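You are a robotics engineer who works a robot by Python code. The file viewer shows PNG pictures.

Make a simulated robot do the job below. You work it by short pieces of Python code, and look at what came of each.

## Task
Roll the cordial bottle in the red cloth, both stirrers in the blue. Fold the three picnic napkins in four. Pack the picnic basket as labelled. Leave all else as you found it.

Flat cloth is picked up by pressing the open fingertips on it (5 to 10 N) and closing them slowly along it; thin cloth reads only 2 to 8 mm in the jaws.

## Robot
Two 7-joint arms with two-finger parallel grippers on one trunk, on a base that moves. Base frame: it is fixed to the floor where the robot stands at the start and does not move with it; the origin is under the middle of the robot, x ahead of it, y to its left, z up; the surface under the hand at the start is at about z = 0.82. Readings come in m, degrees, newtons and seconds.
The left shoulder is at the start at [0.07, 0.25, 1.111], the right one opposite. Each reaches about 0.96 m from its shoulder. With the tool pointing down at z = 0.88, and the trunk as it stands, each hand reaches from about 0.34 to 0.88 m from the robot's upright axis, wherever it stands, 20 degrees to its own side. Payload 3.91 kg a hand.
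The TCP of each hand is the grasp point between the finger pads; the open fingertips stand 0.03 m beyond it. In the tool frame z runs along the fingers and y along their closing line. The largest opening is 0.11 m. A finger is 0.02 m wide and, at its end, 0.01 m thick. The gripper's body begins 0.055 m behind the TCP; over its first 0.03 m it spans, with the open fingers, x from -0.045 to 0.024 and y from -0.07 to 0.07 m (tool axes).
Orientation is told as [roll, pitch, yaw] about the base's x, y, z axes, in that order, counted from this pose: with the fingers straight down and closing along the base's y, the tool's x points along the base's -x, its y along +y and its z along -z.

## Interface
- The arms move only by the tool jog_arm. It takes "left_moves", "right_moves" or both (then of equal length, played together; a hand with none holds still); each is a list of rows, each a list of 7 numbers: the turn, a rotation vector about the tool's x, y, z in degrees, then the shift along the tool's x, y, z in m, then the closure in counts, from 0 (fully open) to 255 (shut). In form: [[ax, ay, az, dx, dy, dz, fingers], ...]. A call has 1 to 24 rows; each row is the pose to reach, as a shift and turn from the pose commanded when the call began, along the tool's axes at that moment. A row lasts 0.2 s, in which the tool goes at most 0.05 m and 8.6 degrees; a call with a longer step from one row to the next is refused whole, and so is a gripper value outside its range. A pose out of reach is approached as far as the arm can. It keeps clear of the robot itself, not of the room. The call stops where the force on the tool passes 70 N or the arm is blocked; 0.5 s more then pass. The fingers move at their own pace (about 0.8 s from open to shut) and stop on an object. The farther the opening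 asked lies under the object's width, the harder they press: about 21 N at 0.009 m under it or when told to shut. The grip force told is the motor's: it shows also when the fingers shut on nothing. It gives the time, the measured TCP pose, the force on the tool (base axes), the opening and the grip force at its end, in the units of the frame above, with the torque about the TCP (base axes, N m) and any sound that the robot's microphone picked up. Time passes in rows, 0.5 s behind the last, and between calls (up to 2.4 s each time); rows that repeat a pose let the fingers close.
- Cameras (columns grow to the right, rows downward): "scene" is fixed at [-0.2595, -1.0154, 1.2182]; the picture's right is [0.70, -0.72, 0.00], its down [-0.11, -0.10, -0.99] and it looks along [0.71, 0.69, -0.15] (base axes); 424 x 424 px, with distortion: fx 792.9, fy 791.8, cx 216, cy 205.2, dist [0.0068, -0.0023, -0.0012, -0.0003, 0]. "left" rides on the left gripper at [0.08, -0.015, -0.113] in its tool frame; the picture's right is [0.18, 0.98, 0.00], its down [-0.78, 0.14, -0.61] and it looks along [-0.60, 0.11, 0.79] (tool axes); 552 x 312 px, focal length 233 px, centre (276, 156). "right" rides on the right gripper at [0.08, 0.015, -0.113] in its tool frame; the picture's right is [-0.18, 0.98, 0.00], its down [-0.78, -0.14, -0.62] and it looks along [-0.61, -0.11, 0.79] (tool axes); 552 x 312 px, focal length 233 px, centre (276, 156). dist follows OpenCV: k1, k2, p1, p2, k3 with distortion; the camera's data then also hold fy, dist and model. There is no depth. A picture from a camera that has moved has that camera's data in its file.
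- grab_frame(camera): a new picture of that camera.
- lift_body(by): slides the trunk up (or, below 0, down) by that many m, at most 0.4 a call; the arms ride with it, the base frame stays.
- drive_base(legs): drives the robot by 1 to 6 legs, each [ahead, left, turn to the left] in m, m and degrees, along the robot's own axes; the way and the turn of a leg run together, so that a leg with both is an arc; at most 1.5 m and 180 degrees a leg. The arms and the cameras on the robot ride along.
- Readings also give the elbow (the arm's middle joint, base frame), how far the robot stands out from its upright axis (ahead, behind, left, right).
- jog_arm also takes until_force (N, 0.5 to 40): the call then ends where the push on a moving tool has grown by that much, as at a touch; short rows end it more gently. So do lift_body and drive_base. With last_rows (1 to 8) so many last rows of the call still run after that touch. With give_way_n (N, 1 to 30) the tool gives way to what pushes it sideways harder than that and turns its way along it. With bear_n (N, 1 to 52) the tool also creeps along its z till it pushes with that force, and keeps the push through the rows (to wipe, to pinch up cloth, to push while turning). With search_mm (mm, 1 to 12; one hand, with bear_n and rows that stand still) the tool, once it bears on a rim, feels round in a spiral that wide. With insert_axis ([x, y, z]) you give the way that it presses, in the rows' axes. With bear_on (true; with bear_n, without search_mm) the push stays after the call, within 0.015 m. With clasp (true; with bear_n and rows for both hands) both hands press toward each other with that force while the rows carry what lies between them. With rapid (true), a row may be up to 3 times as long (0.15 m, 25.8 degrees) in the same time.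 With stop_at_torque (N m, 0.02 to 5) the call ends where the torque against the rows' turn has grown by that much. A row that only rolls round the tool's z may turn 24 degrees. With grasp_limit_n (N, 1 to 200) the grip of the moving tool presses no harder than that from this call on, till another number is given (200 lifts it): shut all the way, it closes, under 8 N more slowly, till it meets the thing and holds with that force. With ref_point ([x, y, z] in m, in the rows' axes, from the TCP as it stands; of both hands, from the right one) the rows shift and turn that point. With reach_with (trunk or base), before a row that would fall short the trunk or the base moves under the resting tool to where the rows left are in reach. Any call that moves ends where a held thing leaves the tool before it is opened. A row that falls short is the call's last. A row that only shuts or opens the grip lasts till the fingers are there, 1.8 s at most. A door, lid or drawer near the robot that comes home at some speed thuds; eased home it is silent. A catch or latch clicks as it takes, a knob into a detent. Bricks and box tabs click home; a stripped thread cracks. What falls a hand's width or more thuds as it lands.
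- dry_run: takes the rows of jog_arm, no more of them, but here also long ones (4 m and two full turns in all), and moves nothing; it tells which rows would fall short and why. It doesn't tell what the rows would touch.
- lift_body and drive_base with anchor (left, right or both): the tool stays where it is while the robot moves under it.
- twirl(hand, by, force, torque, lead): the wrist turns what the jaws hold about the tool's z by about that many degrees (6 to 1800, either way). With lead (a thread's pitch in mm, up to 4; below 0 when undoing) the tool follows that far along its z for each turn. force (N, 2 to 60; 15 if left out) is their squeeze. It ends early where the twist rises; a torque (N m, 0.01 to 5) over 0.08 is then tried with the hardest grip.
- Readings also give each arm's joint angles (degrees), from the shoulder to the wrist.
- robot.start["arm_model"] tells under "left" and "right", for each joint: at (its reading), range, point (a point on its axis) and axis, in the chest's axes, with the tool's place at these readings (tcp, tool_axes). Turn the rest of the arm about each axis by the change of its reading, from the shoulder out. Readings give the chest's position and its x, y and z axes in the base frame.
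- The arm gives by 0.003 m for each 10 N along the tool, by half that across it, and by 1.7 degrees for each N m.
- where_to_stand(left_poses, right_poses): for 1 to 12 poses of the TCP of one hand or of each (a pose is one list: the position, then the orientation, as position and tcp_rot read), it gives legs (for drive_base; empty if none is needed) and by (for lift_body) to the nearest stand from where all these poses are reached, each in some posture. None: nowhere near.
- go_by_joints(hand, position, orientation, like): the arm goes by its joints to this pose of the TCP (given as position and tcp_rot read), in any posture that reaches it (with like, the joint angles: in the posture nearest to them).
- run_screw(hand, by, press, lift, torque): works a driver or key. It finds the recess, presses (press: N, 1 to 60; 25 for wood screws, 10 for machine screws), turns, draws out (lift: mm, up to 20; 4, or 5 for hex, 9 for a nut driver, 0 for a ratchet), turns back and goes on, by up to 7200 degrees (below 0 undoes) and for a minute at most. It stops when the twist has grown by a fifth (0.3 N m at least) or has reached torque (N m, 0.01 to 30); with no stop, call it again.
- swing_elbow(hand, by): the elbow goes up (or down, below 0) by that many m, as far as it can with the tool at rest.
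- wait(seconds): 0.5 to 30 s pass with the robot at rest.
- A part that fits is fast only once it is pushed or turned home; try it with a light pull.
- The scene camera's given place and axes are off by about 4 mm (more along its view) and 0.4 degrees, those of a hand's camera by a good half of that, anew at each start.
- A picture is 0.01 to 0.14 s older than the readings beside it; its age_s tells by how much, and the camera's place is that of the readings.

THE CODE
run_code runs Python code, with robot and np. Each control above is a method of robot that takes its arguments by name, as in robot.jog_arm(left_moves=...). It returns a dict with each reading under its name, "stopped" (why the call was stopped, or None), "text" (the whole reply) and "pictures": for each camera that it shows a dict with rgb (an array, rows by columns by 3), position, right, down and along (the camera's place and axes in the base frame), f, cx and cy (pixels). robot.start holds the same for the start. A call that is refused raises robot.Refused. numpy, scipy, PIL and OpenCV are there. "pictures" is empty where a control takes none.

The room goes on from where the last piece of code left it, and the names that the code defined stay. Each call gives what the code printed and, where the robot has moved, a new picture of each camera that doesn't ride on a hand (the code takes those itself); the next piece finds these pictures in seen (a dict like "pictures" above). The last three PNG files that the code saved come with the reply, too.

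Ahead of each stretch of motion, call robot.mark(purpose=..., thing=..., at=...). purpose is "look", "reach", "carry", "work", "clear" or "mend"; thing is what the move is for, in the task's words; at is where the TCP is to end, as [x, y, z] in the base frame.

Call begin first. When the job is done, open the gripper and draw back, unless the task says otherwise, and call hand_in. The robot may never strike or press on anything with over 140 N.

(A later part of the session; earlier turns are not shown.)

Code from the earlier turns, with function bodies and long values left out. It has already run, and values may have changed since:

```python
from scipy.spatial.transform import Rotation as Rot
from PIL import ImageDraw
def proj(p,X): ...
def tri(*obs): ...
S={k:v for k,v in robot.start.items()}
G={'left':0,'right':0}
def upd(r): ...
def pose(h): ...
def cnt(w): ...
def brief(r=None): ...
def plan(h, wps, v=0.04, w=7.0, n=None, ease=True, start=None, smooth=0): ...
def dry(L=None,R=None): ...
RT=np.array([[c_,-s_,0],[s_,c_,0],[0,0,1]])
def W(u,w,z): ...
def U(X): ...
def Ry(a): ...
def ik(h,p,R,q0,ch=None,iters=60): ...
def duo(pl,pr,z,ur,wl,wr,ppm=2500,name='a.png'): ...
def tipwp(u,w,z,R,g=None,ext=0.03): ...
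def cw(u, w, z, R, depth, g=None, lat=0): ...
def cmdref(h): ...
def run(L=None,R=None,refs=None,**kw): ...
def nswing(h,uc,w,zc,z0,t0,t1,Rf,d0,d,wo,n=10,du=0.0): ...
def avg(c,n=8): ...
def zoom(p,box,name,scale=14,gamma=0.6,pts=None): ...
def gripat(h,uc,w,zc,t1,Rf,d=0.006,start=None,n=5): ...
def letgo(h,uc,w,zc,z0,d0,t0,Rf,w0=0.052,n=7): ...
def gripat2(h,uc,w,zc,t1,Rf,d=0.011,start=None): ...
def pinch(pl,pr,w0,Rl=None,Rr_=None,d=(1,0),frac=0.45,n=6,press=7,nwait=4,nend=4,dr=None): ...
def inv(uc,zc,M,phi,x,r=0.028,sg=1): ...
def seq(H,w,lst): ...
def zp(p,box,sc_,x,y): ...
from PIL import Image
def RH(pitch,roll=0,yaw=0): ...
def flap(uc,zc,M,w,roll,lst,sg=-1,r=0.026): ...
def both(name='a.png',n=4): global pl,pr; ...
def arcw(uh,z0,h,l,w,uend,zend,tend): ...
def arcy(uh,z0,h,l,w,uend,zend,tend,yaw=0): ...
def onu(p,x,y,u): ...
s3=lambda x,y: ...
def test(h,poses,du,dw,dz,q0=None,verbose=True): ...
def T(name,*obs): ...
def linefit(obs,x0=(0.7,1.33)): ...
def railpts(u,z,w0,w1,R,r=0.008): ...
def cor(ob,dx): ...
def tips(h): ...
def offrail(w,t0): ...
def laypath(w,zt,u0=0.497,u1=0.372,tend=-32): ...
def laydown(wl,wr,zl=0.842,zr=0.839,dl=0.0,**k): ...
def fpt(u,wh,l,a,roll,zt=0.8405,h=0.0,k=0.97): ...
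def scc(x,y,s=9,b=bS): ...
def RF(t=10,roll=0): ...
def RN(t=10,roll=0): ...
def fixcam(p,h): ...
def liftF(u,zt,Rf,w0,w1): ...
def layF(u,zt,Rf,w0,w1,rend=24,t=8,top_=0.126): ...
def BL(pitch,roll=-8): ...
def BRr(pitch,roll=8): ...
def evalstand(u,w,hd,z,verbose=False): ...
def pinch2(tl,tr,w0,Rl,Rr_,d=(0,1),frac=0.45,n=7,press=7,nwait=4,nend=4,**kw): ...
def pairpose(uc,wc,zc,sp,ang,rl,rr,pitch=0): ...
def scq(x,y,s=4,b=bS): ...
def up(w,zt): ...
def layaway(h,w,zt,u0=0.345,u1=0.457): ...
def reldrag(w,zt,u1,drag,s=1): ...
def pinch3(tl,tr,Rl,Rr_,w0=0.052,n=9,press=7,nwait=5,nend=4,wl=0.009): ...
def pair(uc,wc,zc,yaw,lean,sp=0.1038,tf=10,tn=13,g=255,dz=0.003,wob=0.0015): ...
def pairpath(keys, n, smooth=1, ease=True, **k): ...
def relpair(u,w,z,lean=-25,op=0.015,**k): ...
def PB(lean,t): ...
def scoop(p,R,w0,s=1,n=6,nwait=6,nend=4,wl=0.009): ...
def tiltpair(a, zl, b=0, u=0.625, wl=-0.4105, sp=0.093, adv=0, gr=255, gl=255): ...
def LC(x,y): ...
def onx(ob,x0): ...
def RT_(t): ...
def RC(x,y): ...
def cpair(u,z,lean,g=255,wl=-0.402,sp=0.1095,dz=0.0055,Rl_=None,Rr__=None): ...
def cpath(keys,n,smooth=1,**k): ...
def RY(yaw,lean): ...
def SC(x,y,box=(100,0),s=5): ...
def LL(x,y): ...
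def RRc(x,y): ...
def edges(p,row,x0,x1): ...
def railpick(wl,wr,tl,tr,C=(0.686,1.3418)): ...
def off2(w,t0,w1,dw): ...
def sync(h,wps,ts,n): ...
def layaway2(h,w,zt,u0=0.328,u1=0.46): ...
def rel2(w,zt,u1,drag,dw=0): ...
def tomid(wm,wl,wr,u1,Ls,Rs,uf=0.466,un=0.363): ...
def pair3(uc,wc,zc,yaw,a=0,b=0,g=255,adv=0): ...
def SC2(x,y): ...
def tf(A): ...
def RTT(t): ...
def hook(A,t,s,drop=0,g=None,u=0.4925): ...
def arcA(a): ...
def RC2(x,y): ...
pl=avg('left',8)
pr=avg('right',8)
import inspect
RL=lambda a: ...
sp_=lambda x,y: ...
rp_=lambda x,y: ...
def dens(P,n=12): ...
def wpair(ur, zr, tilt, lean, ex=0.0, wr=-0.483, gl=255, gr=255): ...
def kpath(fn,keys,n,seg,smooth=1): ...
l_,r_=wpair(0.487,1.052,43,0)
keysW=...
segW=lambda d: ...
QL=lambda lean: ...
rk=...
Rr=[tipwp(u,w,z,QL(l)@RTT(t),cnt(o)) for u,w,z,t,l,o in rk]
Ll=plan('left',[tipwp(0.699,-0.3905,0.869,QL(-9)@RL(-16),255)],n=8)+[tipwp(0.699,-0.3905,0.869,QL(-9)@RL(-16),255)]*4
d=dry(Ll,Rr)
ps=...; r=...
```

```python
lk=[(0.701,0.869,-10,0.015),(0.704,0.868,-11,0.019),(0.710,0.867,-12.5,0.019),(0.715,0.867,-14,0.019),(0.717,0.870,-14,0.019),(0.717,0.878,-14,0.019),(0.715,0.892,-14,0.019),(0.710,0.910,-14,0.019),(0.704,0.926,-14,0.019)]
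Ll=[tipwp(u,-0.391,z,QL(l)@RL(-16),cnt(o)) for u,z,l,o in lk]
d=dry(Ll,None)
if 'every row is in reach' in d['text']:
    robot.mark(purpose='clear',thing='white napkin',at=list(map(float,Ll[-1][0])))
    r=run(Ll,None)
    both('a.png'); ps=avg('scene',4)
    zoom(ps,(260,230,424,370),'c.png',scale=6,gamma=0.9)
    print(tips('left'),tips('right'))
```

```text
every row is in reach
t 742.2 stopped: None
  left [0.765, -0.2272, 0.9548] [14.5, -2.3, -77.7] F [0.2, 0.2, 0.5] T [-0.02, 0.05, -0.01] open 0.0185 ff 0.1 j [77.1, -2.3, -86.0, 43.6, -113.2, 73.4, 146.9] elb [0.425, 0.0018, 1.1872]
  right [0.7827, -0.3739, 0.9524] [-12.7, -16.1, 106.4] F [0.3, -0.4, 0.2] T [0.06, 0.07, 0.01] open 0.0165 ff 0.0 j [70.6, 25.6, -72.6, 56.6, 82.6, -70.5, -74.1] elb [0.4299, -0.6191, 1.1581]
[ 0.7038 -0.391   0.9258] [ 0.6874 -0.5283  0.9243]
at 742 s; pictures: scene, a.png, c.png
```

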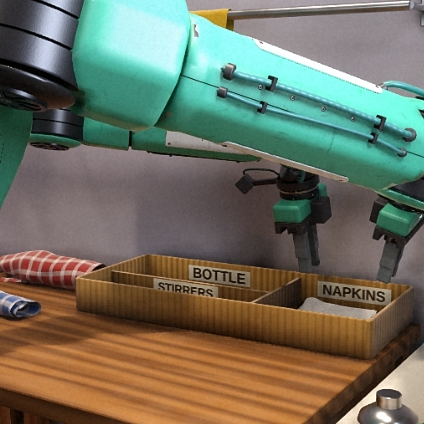

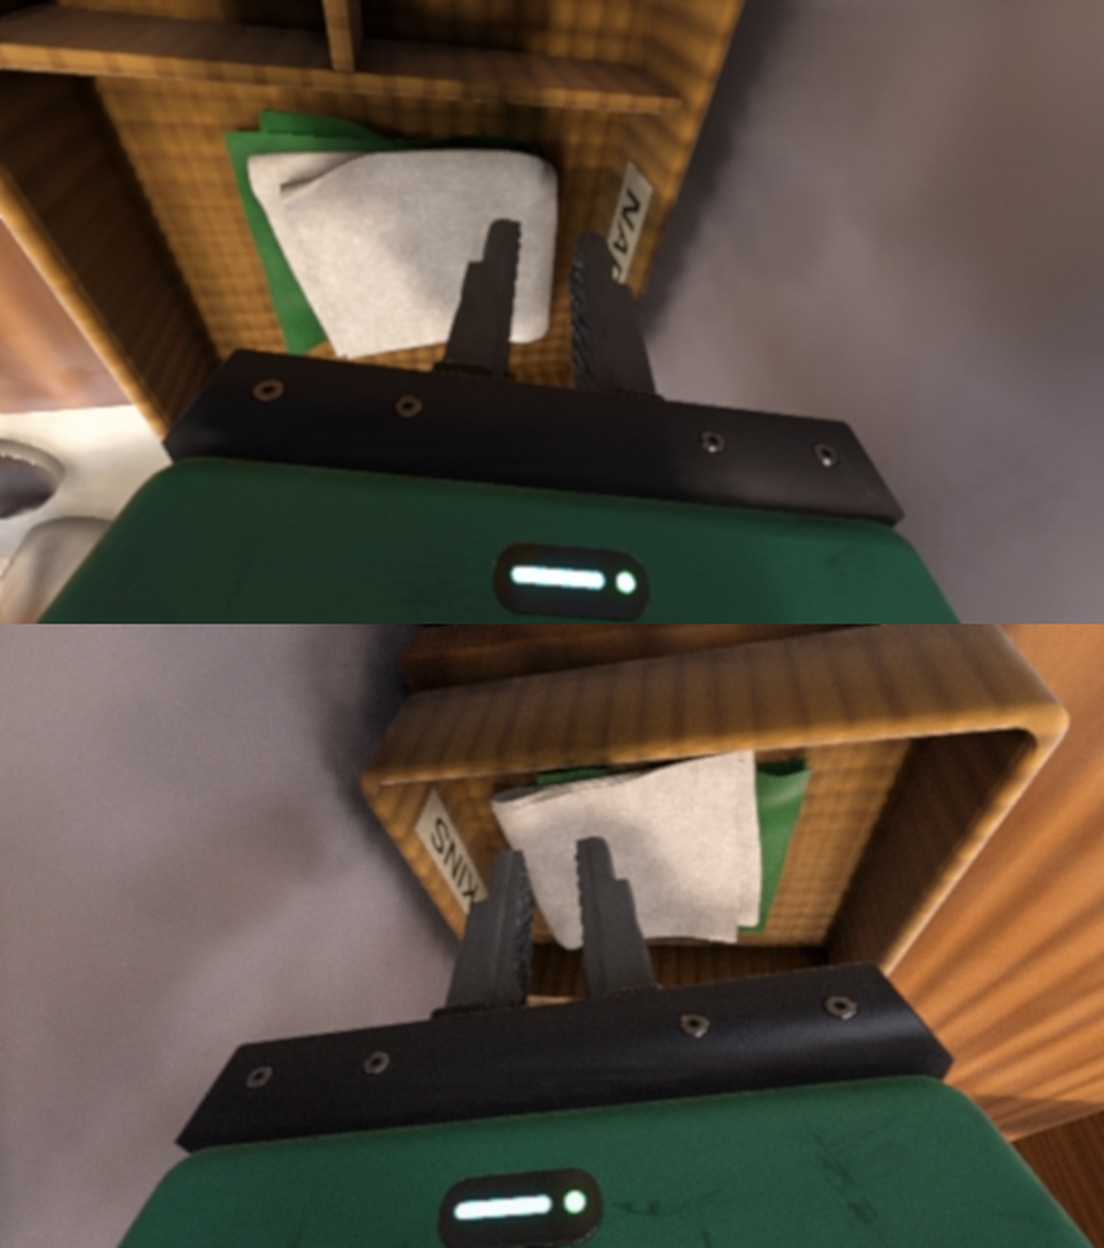

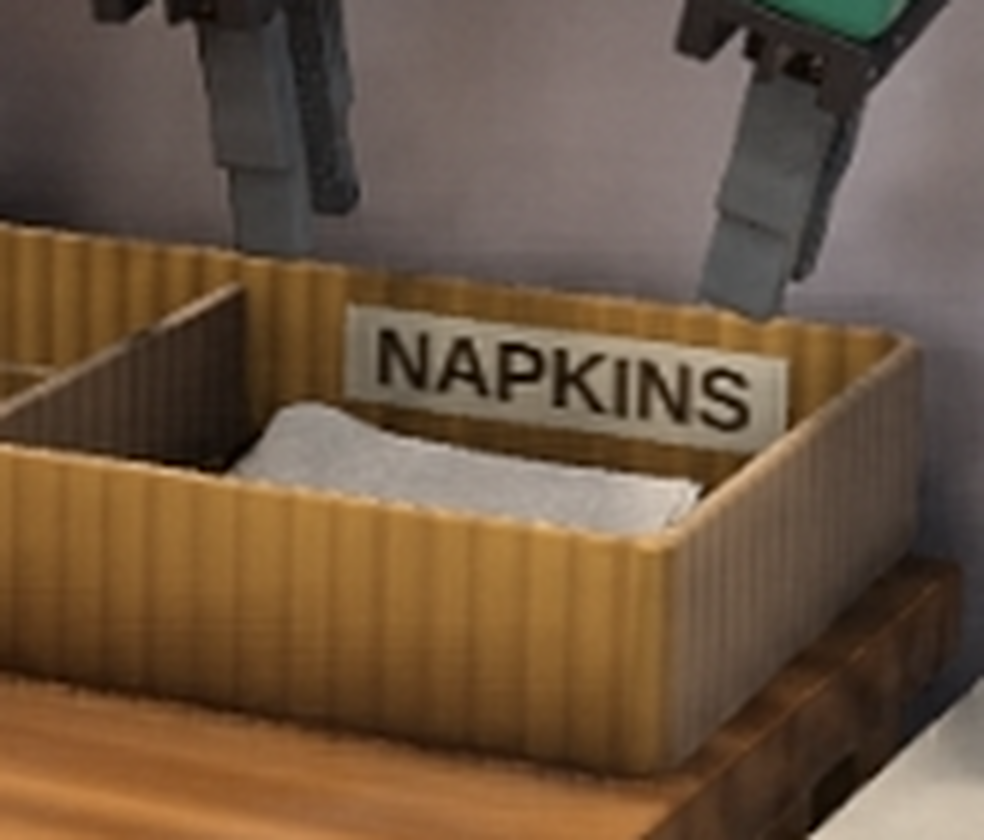

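```python
duo(fixcam(pl,'left'),fixcam(pr,'right'),0.86,(0.56,0.77),(-0.56,-0.35),(-0.56,-0.35),2500,'a.png')
print(S['chest'] if 'chest' in S else [k for k in S.keys()])
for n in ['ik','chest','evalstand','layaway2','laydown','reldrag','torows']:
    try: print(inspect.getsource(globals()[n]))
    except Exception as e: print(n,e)
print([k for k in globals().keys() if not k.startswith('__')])
```

```text
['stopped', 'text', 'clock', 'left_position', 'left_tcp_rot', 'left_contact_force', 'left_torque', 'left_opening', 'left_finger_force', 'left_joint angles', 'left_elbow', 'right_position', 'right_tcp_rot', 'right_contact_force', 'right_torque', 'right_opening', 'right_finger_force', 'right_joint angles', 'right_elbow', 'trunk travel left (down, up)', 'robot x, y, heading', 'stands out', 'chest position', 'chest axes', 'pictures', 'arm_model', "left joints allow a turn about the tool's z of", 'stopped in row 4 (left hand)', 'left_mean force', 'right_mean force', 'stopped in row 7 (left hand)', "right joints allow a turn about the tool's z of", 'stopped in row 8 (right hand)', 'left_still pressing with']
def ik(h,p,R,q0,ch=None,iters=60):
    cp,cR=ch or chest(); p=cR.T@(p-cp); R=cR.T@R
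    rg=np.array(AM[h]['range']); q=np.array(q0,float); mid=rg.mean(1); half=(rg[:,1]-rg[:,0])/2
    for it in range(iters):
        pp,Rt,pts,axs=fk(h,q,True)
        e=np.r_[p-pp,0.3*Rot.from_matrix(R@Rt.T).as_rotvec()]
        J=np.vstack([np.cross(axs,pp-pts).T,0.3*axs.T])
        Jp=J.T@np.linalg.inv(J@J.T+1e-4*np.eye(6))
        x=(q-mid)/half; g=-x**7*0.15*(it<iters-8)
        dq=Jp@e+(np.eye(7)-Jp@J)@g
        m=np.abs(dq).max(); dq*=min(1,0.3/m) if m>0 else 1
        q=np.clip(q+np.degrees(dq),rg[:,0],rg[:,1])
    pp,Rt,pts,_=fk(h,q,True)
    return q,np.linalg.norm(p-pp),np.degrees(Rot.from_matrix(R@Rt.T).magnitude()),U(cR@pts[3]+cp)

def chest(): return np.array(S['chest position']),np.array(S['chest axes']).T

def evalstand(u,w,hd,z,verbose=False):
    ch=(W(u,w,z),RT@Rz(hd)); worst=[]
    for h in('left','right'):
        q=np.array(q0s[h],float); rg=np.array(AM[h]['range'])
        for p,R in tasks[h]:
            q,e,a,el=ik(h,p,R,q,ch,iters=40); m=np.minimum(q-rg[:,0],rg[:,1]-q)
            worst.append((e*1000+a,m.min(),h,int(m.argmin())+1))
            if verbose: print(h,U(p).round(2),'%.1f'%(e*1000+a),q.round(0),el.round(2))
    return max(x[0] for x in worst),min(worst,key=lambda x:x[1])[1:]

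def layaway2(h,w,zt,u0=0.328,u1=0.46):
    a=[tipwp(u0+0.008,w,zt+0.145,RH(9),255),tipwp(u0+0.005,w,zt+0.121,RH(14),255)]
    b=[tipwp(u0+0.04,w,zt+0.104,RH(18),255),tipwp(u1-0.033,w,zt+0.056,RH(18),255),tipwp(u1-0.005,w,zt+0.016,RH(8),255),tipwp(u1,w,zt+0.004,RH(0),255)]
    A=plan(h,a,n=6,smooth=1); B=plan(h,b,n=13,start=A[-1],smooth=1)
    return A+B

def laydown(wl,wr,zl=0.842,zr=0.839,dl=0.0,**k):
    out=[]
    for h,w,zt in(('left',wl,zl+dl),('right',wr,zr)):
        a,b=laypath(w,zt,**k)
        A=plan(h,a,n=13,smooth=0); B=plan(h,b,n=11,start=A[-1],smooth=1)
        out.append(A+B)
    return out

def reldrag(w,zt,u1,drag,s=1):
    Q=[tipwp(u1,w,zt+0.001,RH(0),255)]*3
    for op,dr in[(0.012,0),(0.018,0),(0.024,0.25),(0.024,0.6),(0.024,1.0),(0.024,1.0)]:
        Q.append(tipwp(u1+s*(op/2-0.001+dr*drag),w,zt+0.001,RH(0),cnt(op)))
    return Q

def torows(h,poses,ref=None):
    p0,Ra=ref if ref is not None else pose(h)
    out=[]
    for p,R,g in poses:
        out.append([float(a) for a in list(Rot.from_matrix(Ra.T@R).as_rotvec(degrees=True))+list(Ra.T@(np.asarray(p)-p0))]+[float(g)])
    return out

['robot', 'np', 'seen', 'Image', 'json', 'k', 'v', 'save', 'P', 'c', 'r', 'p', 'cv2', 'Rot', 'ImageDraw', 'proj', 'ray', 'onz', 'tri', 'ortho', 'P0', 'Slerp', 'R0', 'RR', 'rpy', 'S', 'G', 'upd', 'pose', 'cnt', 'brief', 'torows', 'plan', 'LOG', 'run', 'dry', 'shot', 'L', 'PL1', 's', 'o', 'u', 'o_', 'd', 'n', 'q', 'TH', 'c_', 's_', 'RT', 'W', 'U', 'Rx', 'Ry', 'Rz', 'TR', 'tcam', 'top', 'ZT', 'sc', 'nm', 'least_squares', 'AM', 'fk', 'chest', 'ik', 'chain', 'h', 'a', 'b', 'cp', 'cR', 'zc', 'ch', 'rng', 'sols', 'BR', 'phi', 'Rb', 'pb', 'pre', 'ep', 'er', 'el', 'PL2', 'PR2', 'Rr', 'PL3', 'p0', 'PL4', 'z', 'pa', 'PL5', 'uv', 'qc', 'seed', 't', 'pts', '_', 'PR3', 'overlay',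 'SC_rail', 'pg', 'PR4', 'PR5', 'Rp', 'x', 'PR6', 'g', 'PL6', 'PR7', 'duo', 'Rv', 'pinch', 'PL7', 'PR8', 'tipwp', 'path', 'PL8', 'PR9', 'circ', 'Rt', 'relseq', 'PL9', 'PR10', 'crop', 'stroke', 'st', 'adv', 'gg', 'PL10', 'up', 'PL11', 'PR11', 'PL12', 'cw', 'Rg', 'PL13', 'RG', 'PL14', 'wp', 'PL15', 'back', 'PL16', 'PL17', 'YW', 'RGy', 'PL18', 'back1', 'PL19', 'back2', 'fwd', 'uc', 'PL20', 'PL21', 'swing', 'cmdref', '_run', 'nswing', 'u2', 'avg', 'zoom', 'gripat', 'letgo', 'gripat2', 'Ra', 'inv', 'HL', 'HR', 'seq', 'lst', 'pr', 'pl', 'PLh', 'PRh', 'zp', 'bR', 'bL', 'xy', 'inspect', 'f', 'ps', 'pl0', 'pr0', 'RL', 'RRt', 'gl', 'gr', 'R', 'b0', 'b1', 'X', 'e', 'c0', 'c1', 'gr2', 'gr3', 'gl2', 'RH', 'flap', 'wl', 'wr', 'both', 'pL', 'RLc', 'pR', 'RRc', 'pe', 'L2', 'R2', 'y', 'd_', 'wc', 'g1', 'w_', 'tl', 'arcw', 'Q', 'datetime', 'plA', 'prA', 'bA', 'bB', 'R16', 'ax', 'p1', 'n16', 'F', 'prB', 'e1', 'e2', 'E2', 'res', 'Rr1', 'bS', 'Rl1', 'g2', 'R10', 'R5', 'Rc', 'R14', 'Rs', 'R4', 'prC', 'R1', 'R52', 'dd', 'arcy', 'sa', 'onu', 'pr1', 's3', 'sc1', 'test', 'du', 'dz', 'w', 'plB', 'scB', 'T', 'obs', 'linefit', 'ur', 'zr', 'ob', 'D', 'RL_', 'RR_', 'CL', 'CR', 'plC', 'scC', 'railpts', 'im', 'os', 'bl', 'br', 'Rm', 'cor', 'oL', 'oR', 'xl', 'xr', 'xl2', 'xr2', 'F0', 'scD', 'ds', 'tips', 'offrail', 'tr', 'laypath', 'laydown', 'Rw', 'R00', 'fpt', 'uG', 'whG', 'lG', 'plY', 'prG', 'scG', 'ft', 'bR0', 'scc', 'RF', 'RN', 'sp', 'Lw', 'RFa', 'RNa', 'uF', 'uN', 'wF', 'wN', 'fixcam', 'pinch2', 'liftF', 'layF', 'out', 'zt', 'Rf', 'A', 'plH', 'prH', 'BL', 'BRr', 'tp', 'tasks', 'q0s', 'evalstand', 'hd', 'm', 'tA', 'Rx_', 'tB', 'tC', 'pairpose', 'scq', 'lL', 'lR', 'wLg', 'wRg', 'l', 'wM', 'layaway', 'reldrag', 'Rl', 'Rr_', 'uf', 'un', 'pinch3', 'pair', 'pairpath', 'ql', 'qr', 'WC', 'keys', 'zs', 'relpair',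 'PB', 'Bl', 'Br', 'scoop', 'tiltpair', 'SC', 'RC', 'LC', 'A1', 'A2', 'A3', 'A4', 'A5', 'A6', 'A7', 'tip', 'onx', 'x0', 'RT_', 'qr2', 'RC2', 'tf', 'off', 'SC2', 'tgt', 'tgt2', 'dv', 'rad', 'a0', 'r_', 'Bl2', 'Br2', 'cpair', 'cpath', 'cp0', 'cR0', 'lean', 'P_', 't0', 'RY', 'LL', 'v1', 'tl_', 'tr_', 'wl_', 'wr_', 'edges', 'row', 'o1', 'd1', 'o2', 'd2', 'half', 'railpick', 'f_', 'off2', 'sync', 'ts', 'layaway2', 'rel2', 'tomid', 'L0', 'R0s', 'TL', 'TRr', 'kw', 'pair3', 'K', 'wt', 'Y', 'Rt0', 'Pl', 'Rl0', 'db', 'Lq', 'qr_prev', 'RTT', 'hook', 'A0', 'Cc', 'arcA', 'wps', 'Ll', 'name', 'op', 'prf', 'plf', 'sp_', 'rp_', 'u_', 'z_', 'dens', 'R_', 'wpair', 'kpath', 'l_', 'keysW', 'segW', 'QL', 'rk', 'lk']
at 742 s; pictures: a.png
```

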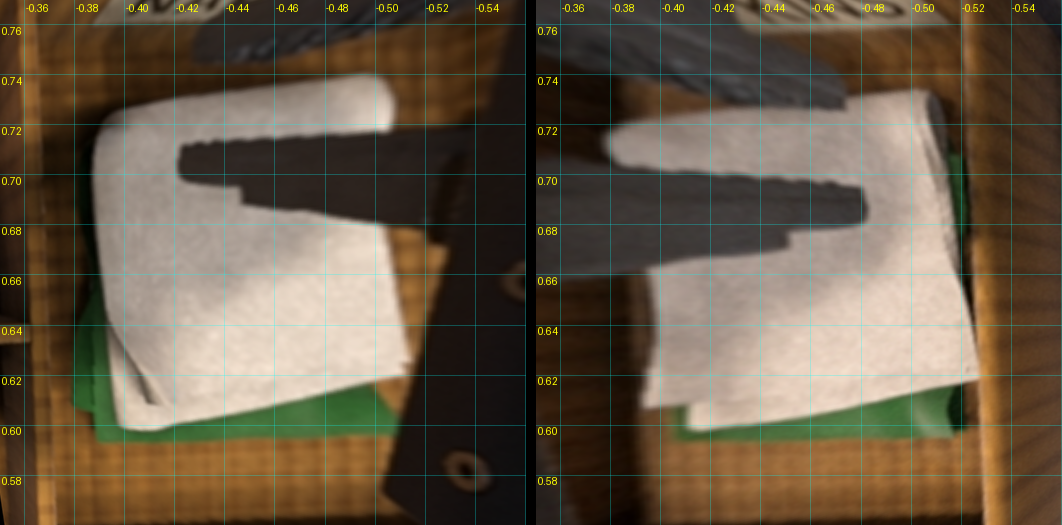

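```python
g34=cnt(0.034)
wpL=[tipwp(0.64,-0.375,0.97,RY(262,-13),cnt(0.024)),tipwp(0.55,-0.30,1.03,RY(220,-12),g34),tipwp(0.51,-0.19,1.11,RY(170,-15),g34),tipwp(0.515,-0.085,1.21,RY(122,-27),g34),tipwp(0.55,-0.034,1.29,RH(-40),g34)]
wpR=[tipwp(0.63,-0.525,0.97,RH(-12,10),cnt(0.024)),tipwp(0.55,-0.49,1.03,RH(-12,4),g34),tipwp(0.51,-0.40,1.11,RH(-16),g34),tipwp(0.515,-0.285,1.21,RH(-28),g34),tipwp(0.55,-0.212,1.29,RH(-40),g34)]
ts=[0,2.6,9,16.3,23.5,28.5]
Ll=sync('left',wpL,ts,32); Rr=sync('right',wpR,ts,32)
print(np.round(RT.T@RH(-12,10),2),np.round(RT.T@pose('right')[1],2))
for h,Q in(('left',Ll),('right',Rr)):
    q=S[h+'_joint angles']; prev=pose(h)
    mx=0;mp=0
    for i,(p,R_,g_) in enumerate(Q):
        mx=max(mx,np.degrees(Rot.from_matrix(prev[1].T@R_).magnitude())); mp=max(mp,np.linalg.norm(p-prev[0])); prev=(p,R_)
        q,e,a,el=ik(h,p,R_,q,iters=20)
        if i%4==3: print(h,i,U(p).round(2),round(e,4),round(a,1),q.round(0),el.round(2))
    print(mx,mp)
d=dry(Ll[:16],Rr[:16])
print(S['chest position'])
```

```text
[[ 0.04 -0.98  0.2 ]
 [-0.98  0.    0.17]
 [-0.17 -0.21 -0.96]] [[ 0.06 -0.98  0.2 ]
 [-0.96 -0.    0.28]
 [-0.28 -0.21 -0.94]]
left 3 [ 0.62 -0.37  1.01] 0.0 0.0 [  81.    7.  -88.   68. -111.   83.  148.] [ 0.43 -0.03  1.21]
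left 7 [ 0.57 -0.32  1.04] 0.0 0.0 [  88.   16.  -94.   86. -104.   83.  133.] [0.44 0.03 1.26]
left 11 [ 0.53 -0.27  1.08] 0.0 0.0 [ 96.  24. -99.  99. -99.  82. 113.] [0.43 0.09 1.31]
left 15 [ 0.51 -0.22  1.12] 0.0 0.0 [ 103.   32. -101.  109.  -96.   82.   88.] [0.41 0.15 1.35]
left 19 [ 0.5  -0.16  1.17] 0.0 0.0 [ 109.   40. -101.  116.  -95.   84.   61.] [0.37 0.2  1.37]
left 23 [ 0.5  -0.11  1.22] 0.0 0.0 [ 115.   49. -101.  121.  -96.   85.   32.] [0.33 0.25 1.39]
left 27 [ 0.51 -0.06  1.27] 0.0 0.0 [120.  55. -99. 122. -99.  87.   3.] [0.3  0.28 1.39]
left 31 [ 0.53 -0.03  1.31] 0.0 0.0 [ 122.   59.  -96.  121. -103.   86.  -20.] [0.28 0.3  1.39]
6.432471967541176 0.026192650777006853
right 3 [ 0.62 -0.53  1.01] 0.0 0.0 [ 75.  34. -78.  79.  78. -76. -57.] [ 0.26 -0.75  1.19]
right 7 [ 0.57 -0.5   1.04] 0.0 0.0 [ 80.  38. -82.  91.  78. -79. -46.] [ 0.25 -0.77  1.22]
right 11 [ 0.53 -0.47  1.08] 0.0 0.0 [ 87.  37. -87. 100.  79. -81. -36.] [ 0.26 -0.77  1.26]
right 15 [ 0.51 -0.42  1.12] 0.0 0.0 [ 95.  33. -92. 104.  81. -82. -27.] [ 0.27 -0.74  1.3 ]
right 19 [ 0.5  -0.37  1.17] 0.0 0.0 [103.  27. -94. 106.  83. -82. -19.] [ 0.29 -0.71  1.35]
right 23 [ 0.5  -0.31  1.22] 0.0 0.0 [109.  20. -95. 105.  83. -81. -12.] [ 0.3  -0.66  1.4 ]
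right 27 [ 0.51 -0.25  1.27] 0.0 0.0 [115.  12. -95.  99.  82. -80.  -9.] [ 0.31 -0.61  1.44]
right 31 [ 0.53 -0.21  1.31] 0.0 0.0 [119.   6. -94.  94.  79. -80.  -8.] [ 0.31 -0.57  1.47]
2.336581563870795 0.02443998989362169
every row is in reach
[-0.0107, -0.2451, 1.2746]
at 742 s; pictures: scene
```

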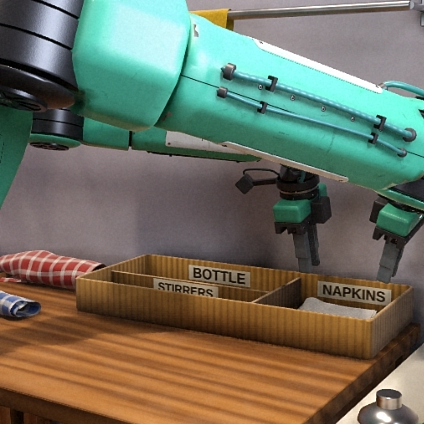

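```python
robot.mark(purpose='reach',thing='yellow napkin on the rail',at=list(map(float,Ll[-1][0]+np.array([0,0,0.11]))))
r=run(Ll,Rr,quiet=True)
print(r['stopped'])
if not r['stopped']:
    r=upd(robot.lift_body(by=0.11))
brief(r)
both('a.png'); ps=avg('scene',4)
print(tips('left'),tips('right'),S['chest position'])
```

```text
None
t 752.8 stopped: None
  left [0.524, 0.0839, 1.4221] [-40.1, -0.2, 103.1] F [-0.7, -0.1, 0.4] T [-0.01, 0.01, -0.03] open 0.0337 ff 0.0 j [111.8, 59.3, -84.0, 121.7, -105.7, 91.9, -21.0] elb [0.215, 0.358, 1.4691]
  right [0.5632, -0.0878, 1.42] [-39.9, 0.3, 102.6] F [0.2, -0.5, 0.4] T [0.08, 0.1, 0.01] open 0.032 ff 0.1 j [101.8, 4.6, -75.3, 94.1, 62.9, -97.5, -14.0] elb [0.4609, -0.473, 1.471]
[ 0.5489 -0.0331  1.3992] [ 0.5494 -0.2096  1.397 ] [-0.0121, -0.2416, 1.3844]
at 753 s; pictures: scene, a.png
```

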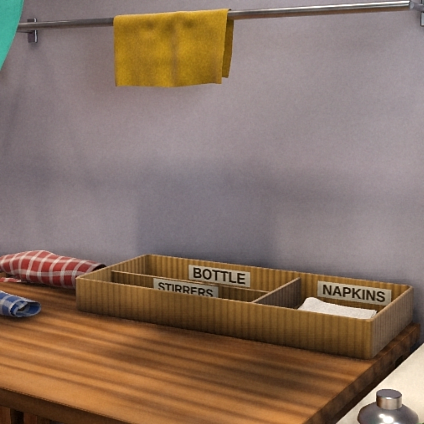

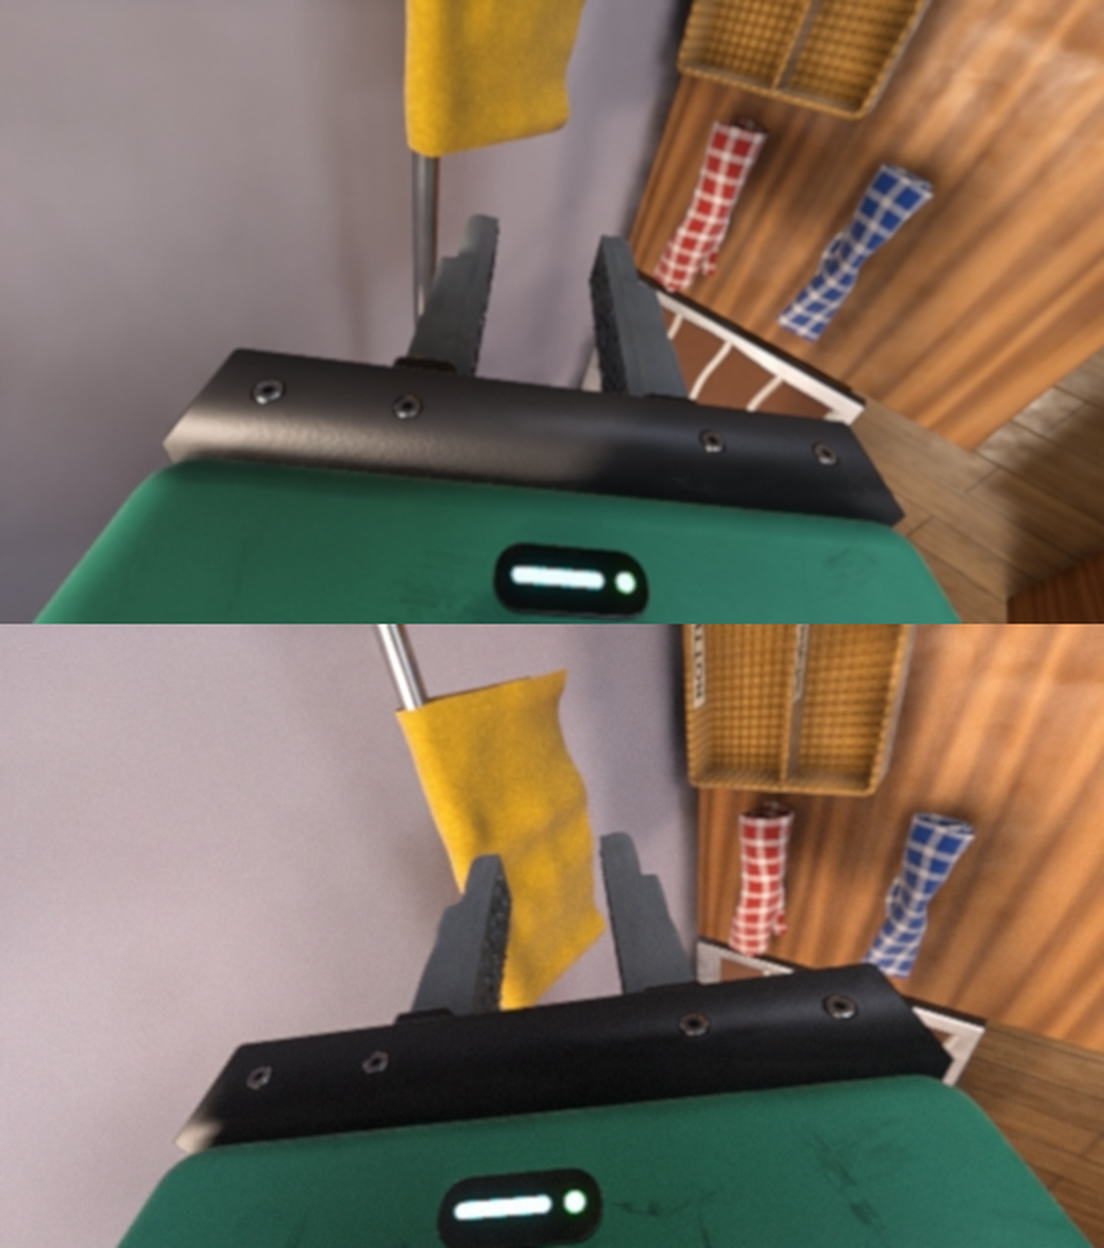

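```python
ps=avg('scene',8)
zoom(ps,(105,0,245,100),'a.png',scale=8,gamma=0.9)
zoom(pr,(185,10,325,200),'b.png',scale=6,gamma=0.9)
zoom(pl,(190,0,310,90),'c.png',scale=8,gamma=0.9)
```

```text
at 753 s; pictures: a.png, b.png, c.png
```

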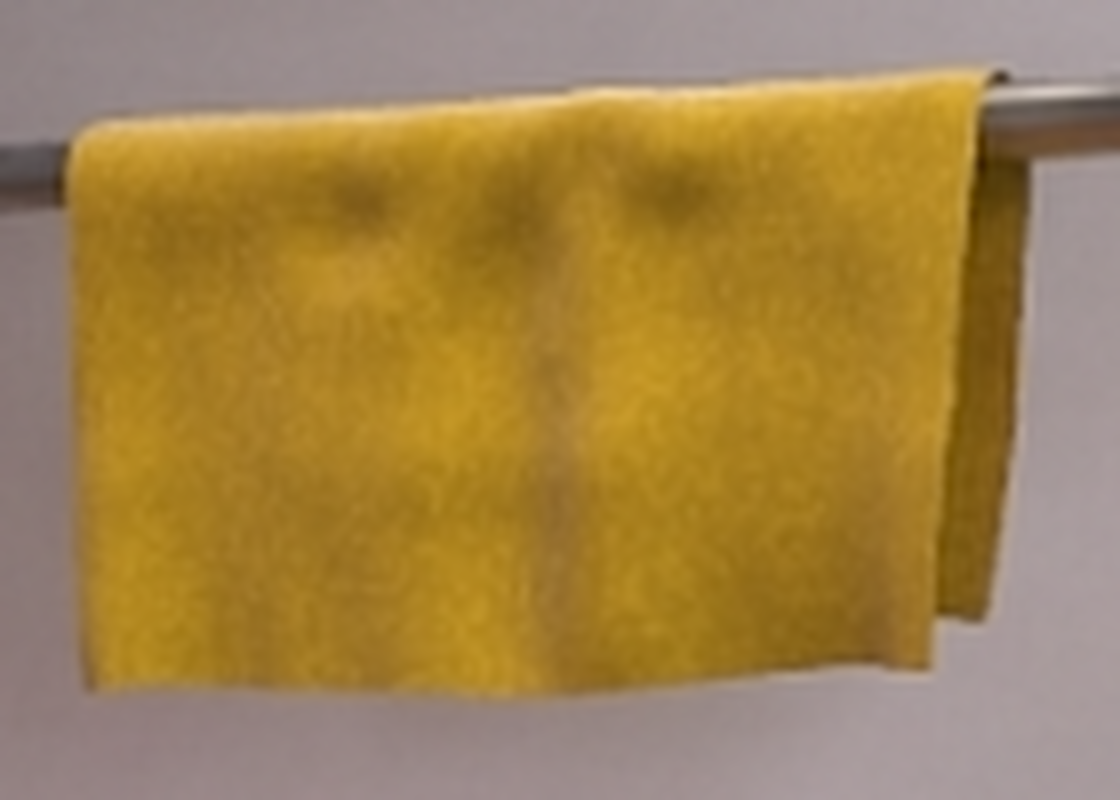

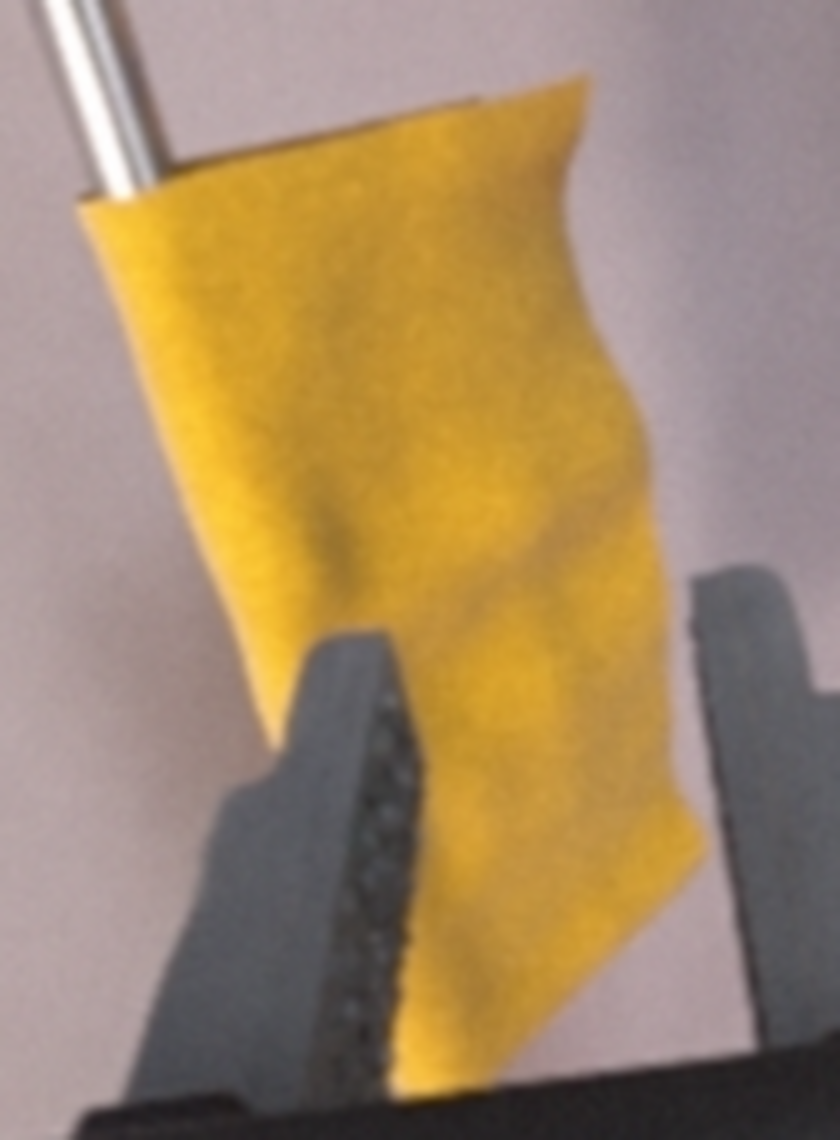

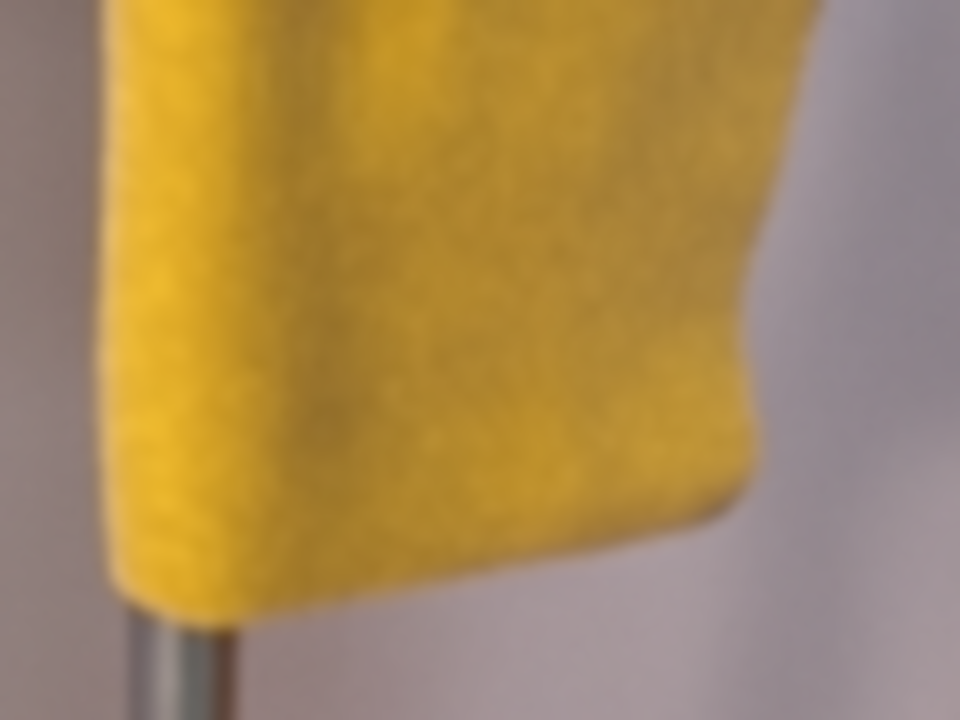

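```python
plf=fixcam(pl,'left'); prf=fixcam(pr,'right')
print('left end',onu(plf,190+200/8-.5,628/8-.5,0.680),'right end',onu(prf,185+130/6-.5,10+198/6-.5,0.680))
print('rail L',onu(plf,190+185/8-.5,700/8-.5,0.686),'rail R',onu(prf,185+100/6-.5,10+60/6-.5,0.686))
sp_=lambda x,y:(ps,105+x/8-3,y/8-2.5)
for nm,a,b in[('front R',(933,668),(592,75)),('back R',(985,622),(483,100)),('front L',(88,692),(707,850))]:
    X,e=tri(sp_(*a),(prf,185+b[0]/6-.5,10+b[1]/6-.5)); print(nm,U(X),e)
tlY,trY=-36,-12
wlY,wrY=-0.034,-0.212
LpY=plan('left',[tipwp(0.615,wlY,1.405,RH(tlY),g34),cw(0.686,wlY,1.3418,RH(tlY),-0.035,g34)],n=8,smooth=1)
RpY=plan('right',[tipwp(0.635,wrY,1.41,RH(-22),g34),cw(0.686,wrY,1.3418,RH(trY),-0.035,g34)],n=8,smooth=1)
d=dry(LpY+[cw(0.686,wlY,1.3418,RH(tlY),0.005,g34)]+offrail(wlY,tlY),RpY+[cw(0.686,wrY,1.3418,RH(trY),0.005,g34)]+offrail(wrY,trY))
```

```text
left end [ 0.68   -0.0086  1.3434] right end [ 0.68   -0.2479  1.3473]
rail L [0.686  0.0053 1.3409] rail R [ 0.686  -0.268   1.3403]
front R [ 0.6739 -0.238   1.2249] [0.0022136958193624827, 0.0022136958193623517]
back R [ 0.6986 -0.2362  1.2348] [0.002437411578306681, 0.0024374115783065784]
front L [ 0.6775 -0.0122  1.2185] [0.003912918892752313, 0.0039129188927522094]
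every row is in reach
at 753 s; pictures: scene
```

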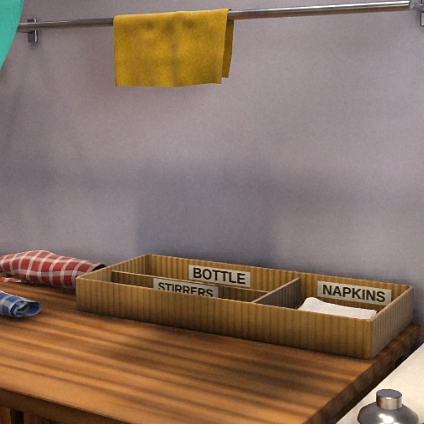

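```python
wlY,wrY=-0.038,-0.216
LpY=plan('left',[tipwp(0.615,wlY,1.402,RH(tlY),g34),cw(0.686,wlY,1.3418,RH(tlY),-0.035,g34)],n=8,smooth=1)
RpY=plan('right',[tipwp(0.635,wrY,1.408,RH(-22),g34),cw(0.686,wrY,1.3418,RH(trY),-0.035,g34)],n=8,smooth=1)
robot.mark(purpose='reach',thing='yellow napkin on the rail',at=list(map(float,cw(0.686,wlY,1.3418,RH(tlY),0.005)[0])))
r=run(LpY,RpY)
both('a.png')
im=Image.open('a.png'); D=ImageDraw.Draw(im)
for h,p_,oy in(('left',fixcam(pl,'left'),0),('right',fixcam(pr,'right'),624)):
    w0=wlY if h=='left' else wrY
    for w_ in np.arange(-0.07,0.08,0.01):
        x,y=proj(p_,W(0.686,w0+w_,1.3418))*2+1; D.ellipse([x-2,y+oy-2,x+2,y+oy+2],fill=(0,255,255) if abs(w_)>1e-4 else (255,0,0))
im.save('a.png')
```

```text
t 755.0 stopped: None
  left [0.6396, 0.1037, 1.395] [-36.0, 0.4, 102.7] F [-0.2, -0.3, 0.4] T [0.01, 0.05, 0.0] open 0.0337 ff 0.1 j [106.7, 51.4, -87.2, 100.9, -107.3, 84.0, -32.0] elb [0.2659, 0.3281, 1.4619]
  right [0.7043, -0.0632, 1.4072] [-12.3, 0.3, 103.1] F [0.2, -0.4, 0.1] T [0.06, 0.06, 0.0] open 0.032 ff 0.0 j [103.4, -14.6, -71.9, 33.1, 76.6, -99.2, -52.0] elb [0.4309, -0.3429, 1.4791]
at 755 s; pictures: scene, a.png
```

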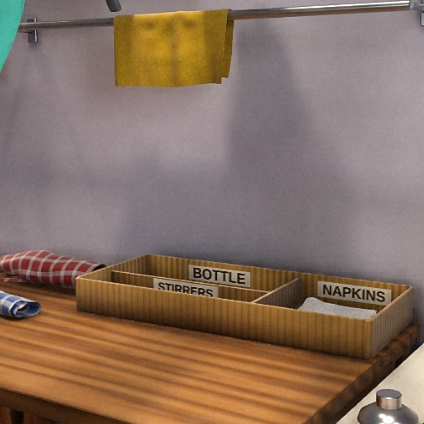

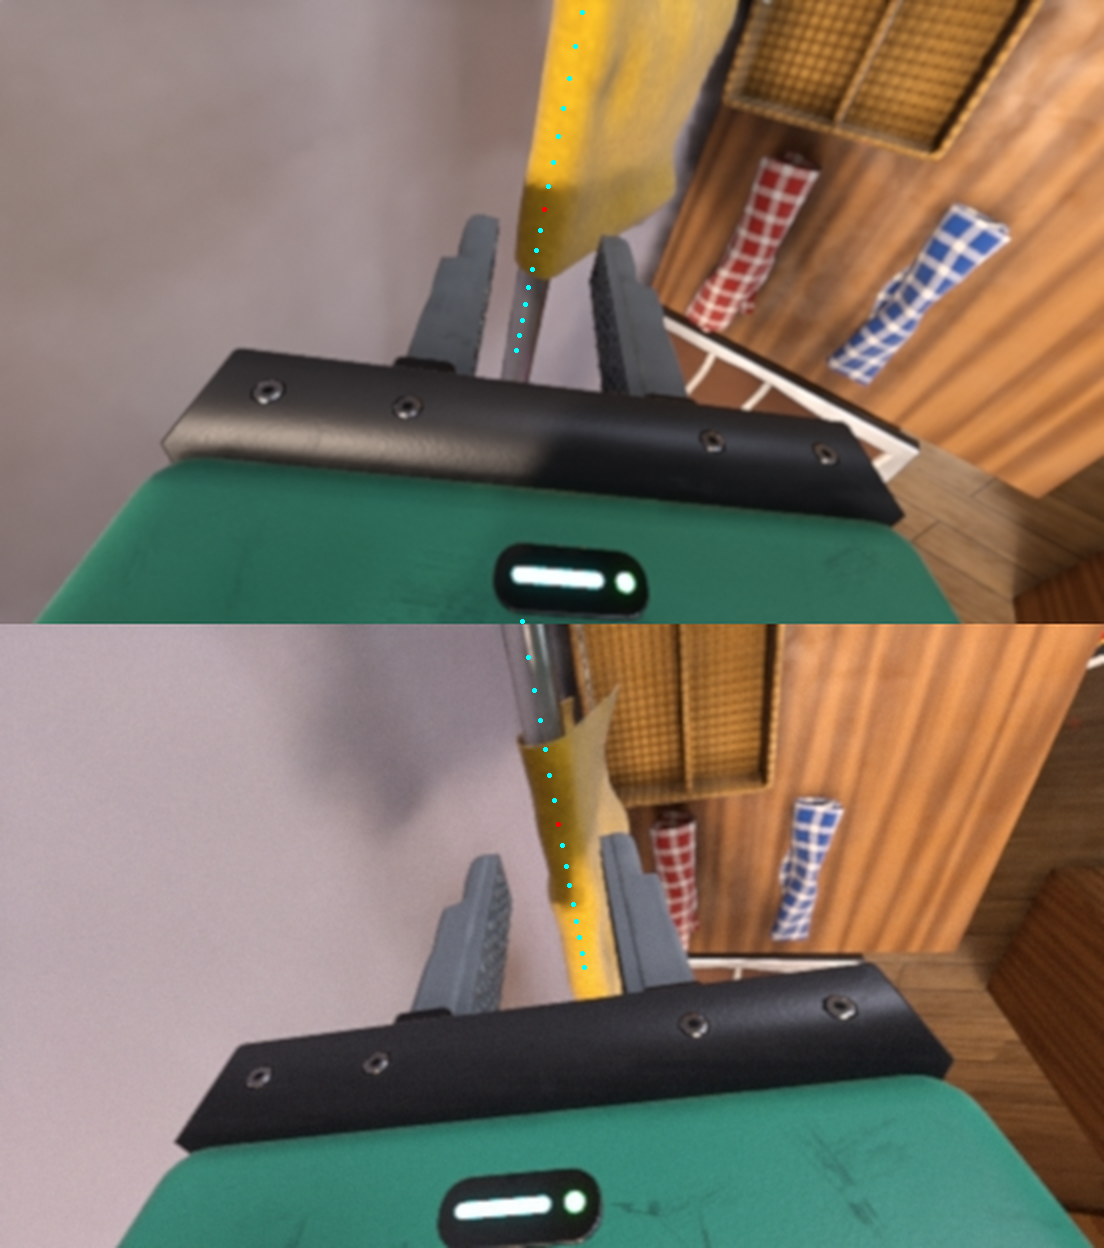

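```python
f_=railpick(wlY,wrY,tlY,trY)
for i in range(2):
    if min(S['left_finger_force'],S['right_finger_force'])>2: break
    r=run([f_('left',0.005,255)]*3,[f_('right',0.005,255)]*3)
both('a.png')
```

```text
t 758.1 stopped: None
  left [0.6631, 0.111, 1.3619] [-35.8, -0.1, 102.7] F [-0.6, 0.0, 0.5] T [-0.02, 0.02, -0.03] open 0.0215 ff 0.1 j [103.4, 50.4, -88.4, 97.9, -109.9, 80.6, -33.2] elb [0.2761, 0.3238, 1.4482]
  right [0.7113, -0.0612, 1.3657] [-11.8, -0.4, 102.6] F [-1.5, -0.4, 0.3] T [0.04, 0.1, 0.0] open 0.0205 ff 0.9 j [99.5, -14.0, -72.2, 34.8, 75.0, -96.8, -50.9] elb [0.4379, -0.347, 1.4541]
t 758.9 stopped: None
  left [0.6623, 0.1109, 1.3619] [-36.2, 0.2, 102.8] F [-1.9, -0.4, 0.2] T [0.04, 0.09, 0.01] open 0.0182 ff 5.5 j [103.3, 50.5, -88.3, 98.1, -110.3, 80.3, -32.8] elb [0.2751, 0.3238, 1.4469]
  right [0.7105, -0.0611, 1.3664] [-11.5, 0.2, 102.7] F [-4.9, -1.7, 0.2] T [0.05, 0.2, 0.02] open 0.0185 ff 5.7 j [99.7, -14.5, -72.4, 33.6, 74.9, -97.2, -51.6] elb [0.437, -0.3429, 1.455]
at 759 s; pictures: scene, a.png
```

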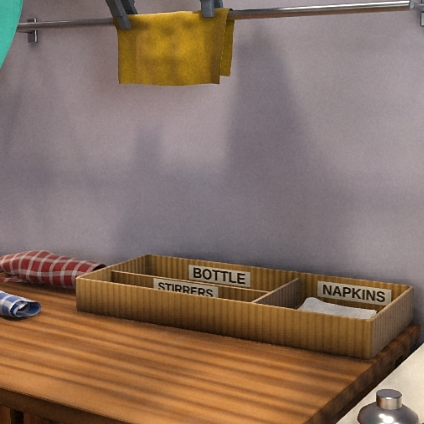

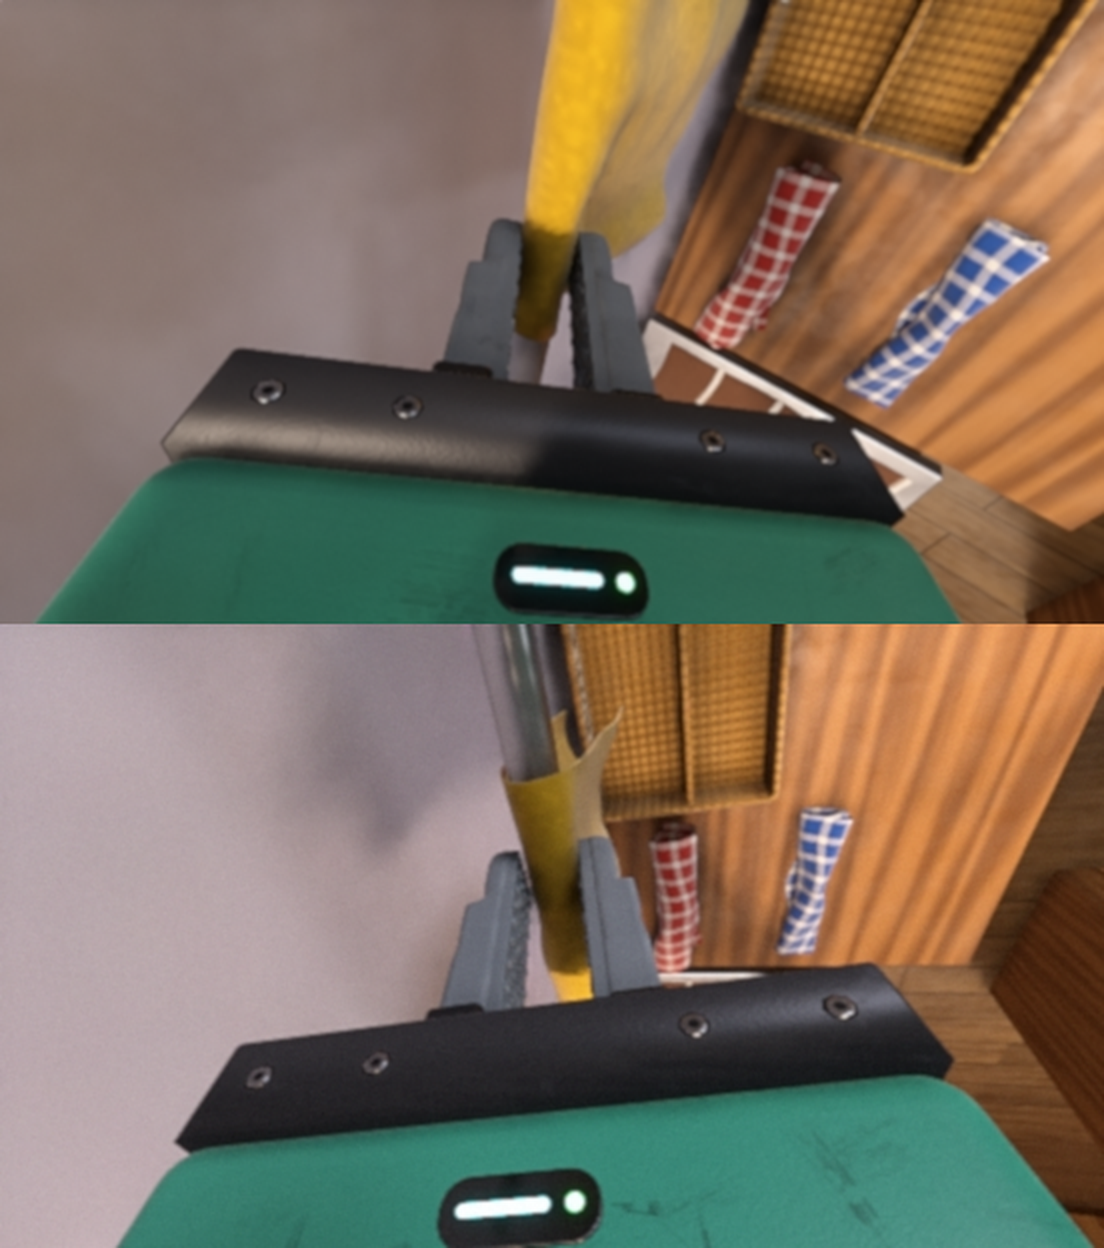

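```python
fY=lambda h,d,g_: cw(0.6855,wlY,1.3416,RH(tlY),d,g_) if h=='left' else cw(0.6838,wrY,1.3414,RH(trY),d,g_)
ds=[0.005,0.005]+list(np.linspace(0.004,-0.02,16))
robot.mark(purpose='work',thing='yellow napkin: pinch its fold off the rail',at=list(map(float,fY('left',-0.02,255)[0])))
r=run([fY('left',d,255) for d in ds],[fY('right',d,255) for d in ds])
both('a.png'); ps=avg('scene',4); zoom(ps,(95,0,255,100),'b.png',scale=7,gamma=0.9)
```

```text
t 763.1 stopped: None
  left [0.6494, 0.1066, 1.3821] [-35.7, -0.1, 102.4] F [0.0, -0.3, 0.1] T [0.02, 0.05, 0.0] open 0.0099 ff 6.8 j [105.1, 50.9, -87.2, 99.6, -108.4, 83.1, -33.0] elb [0.2709, 0.3259, 1.4548]
  right [0.7049, -0.0626, 1.3905] [-12.3, 0.1, 102.7] F [0.3, -0.3, 0.1] T [0.05, 0.07, 0.0] open 0.002 ff 5.5 j [101.3, -13.7, -71.1, 35.7, 74.9, -98.7, -50.4] elb [0.437, -0.3489, 1.466]
at 763 s; pictures: scene, a.png, b.png
```

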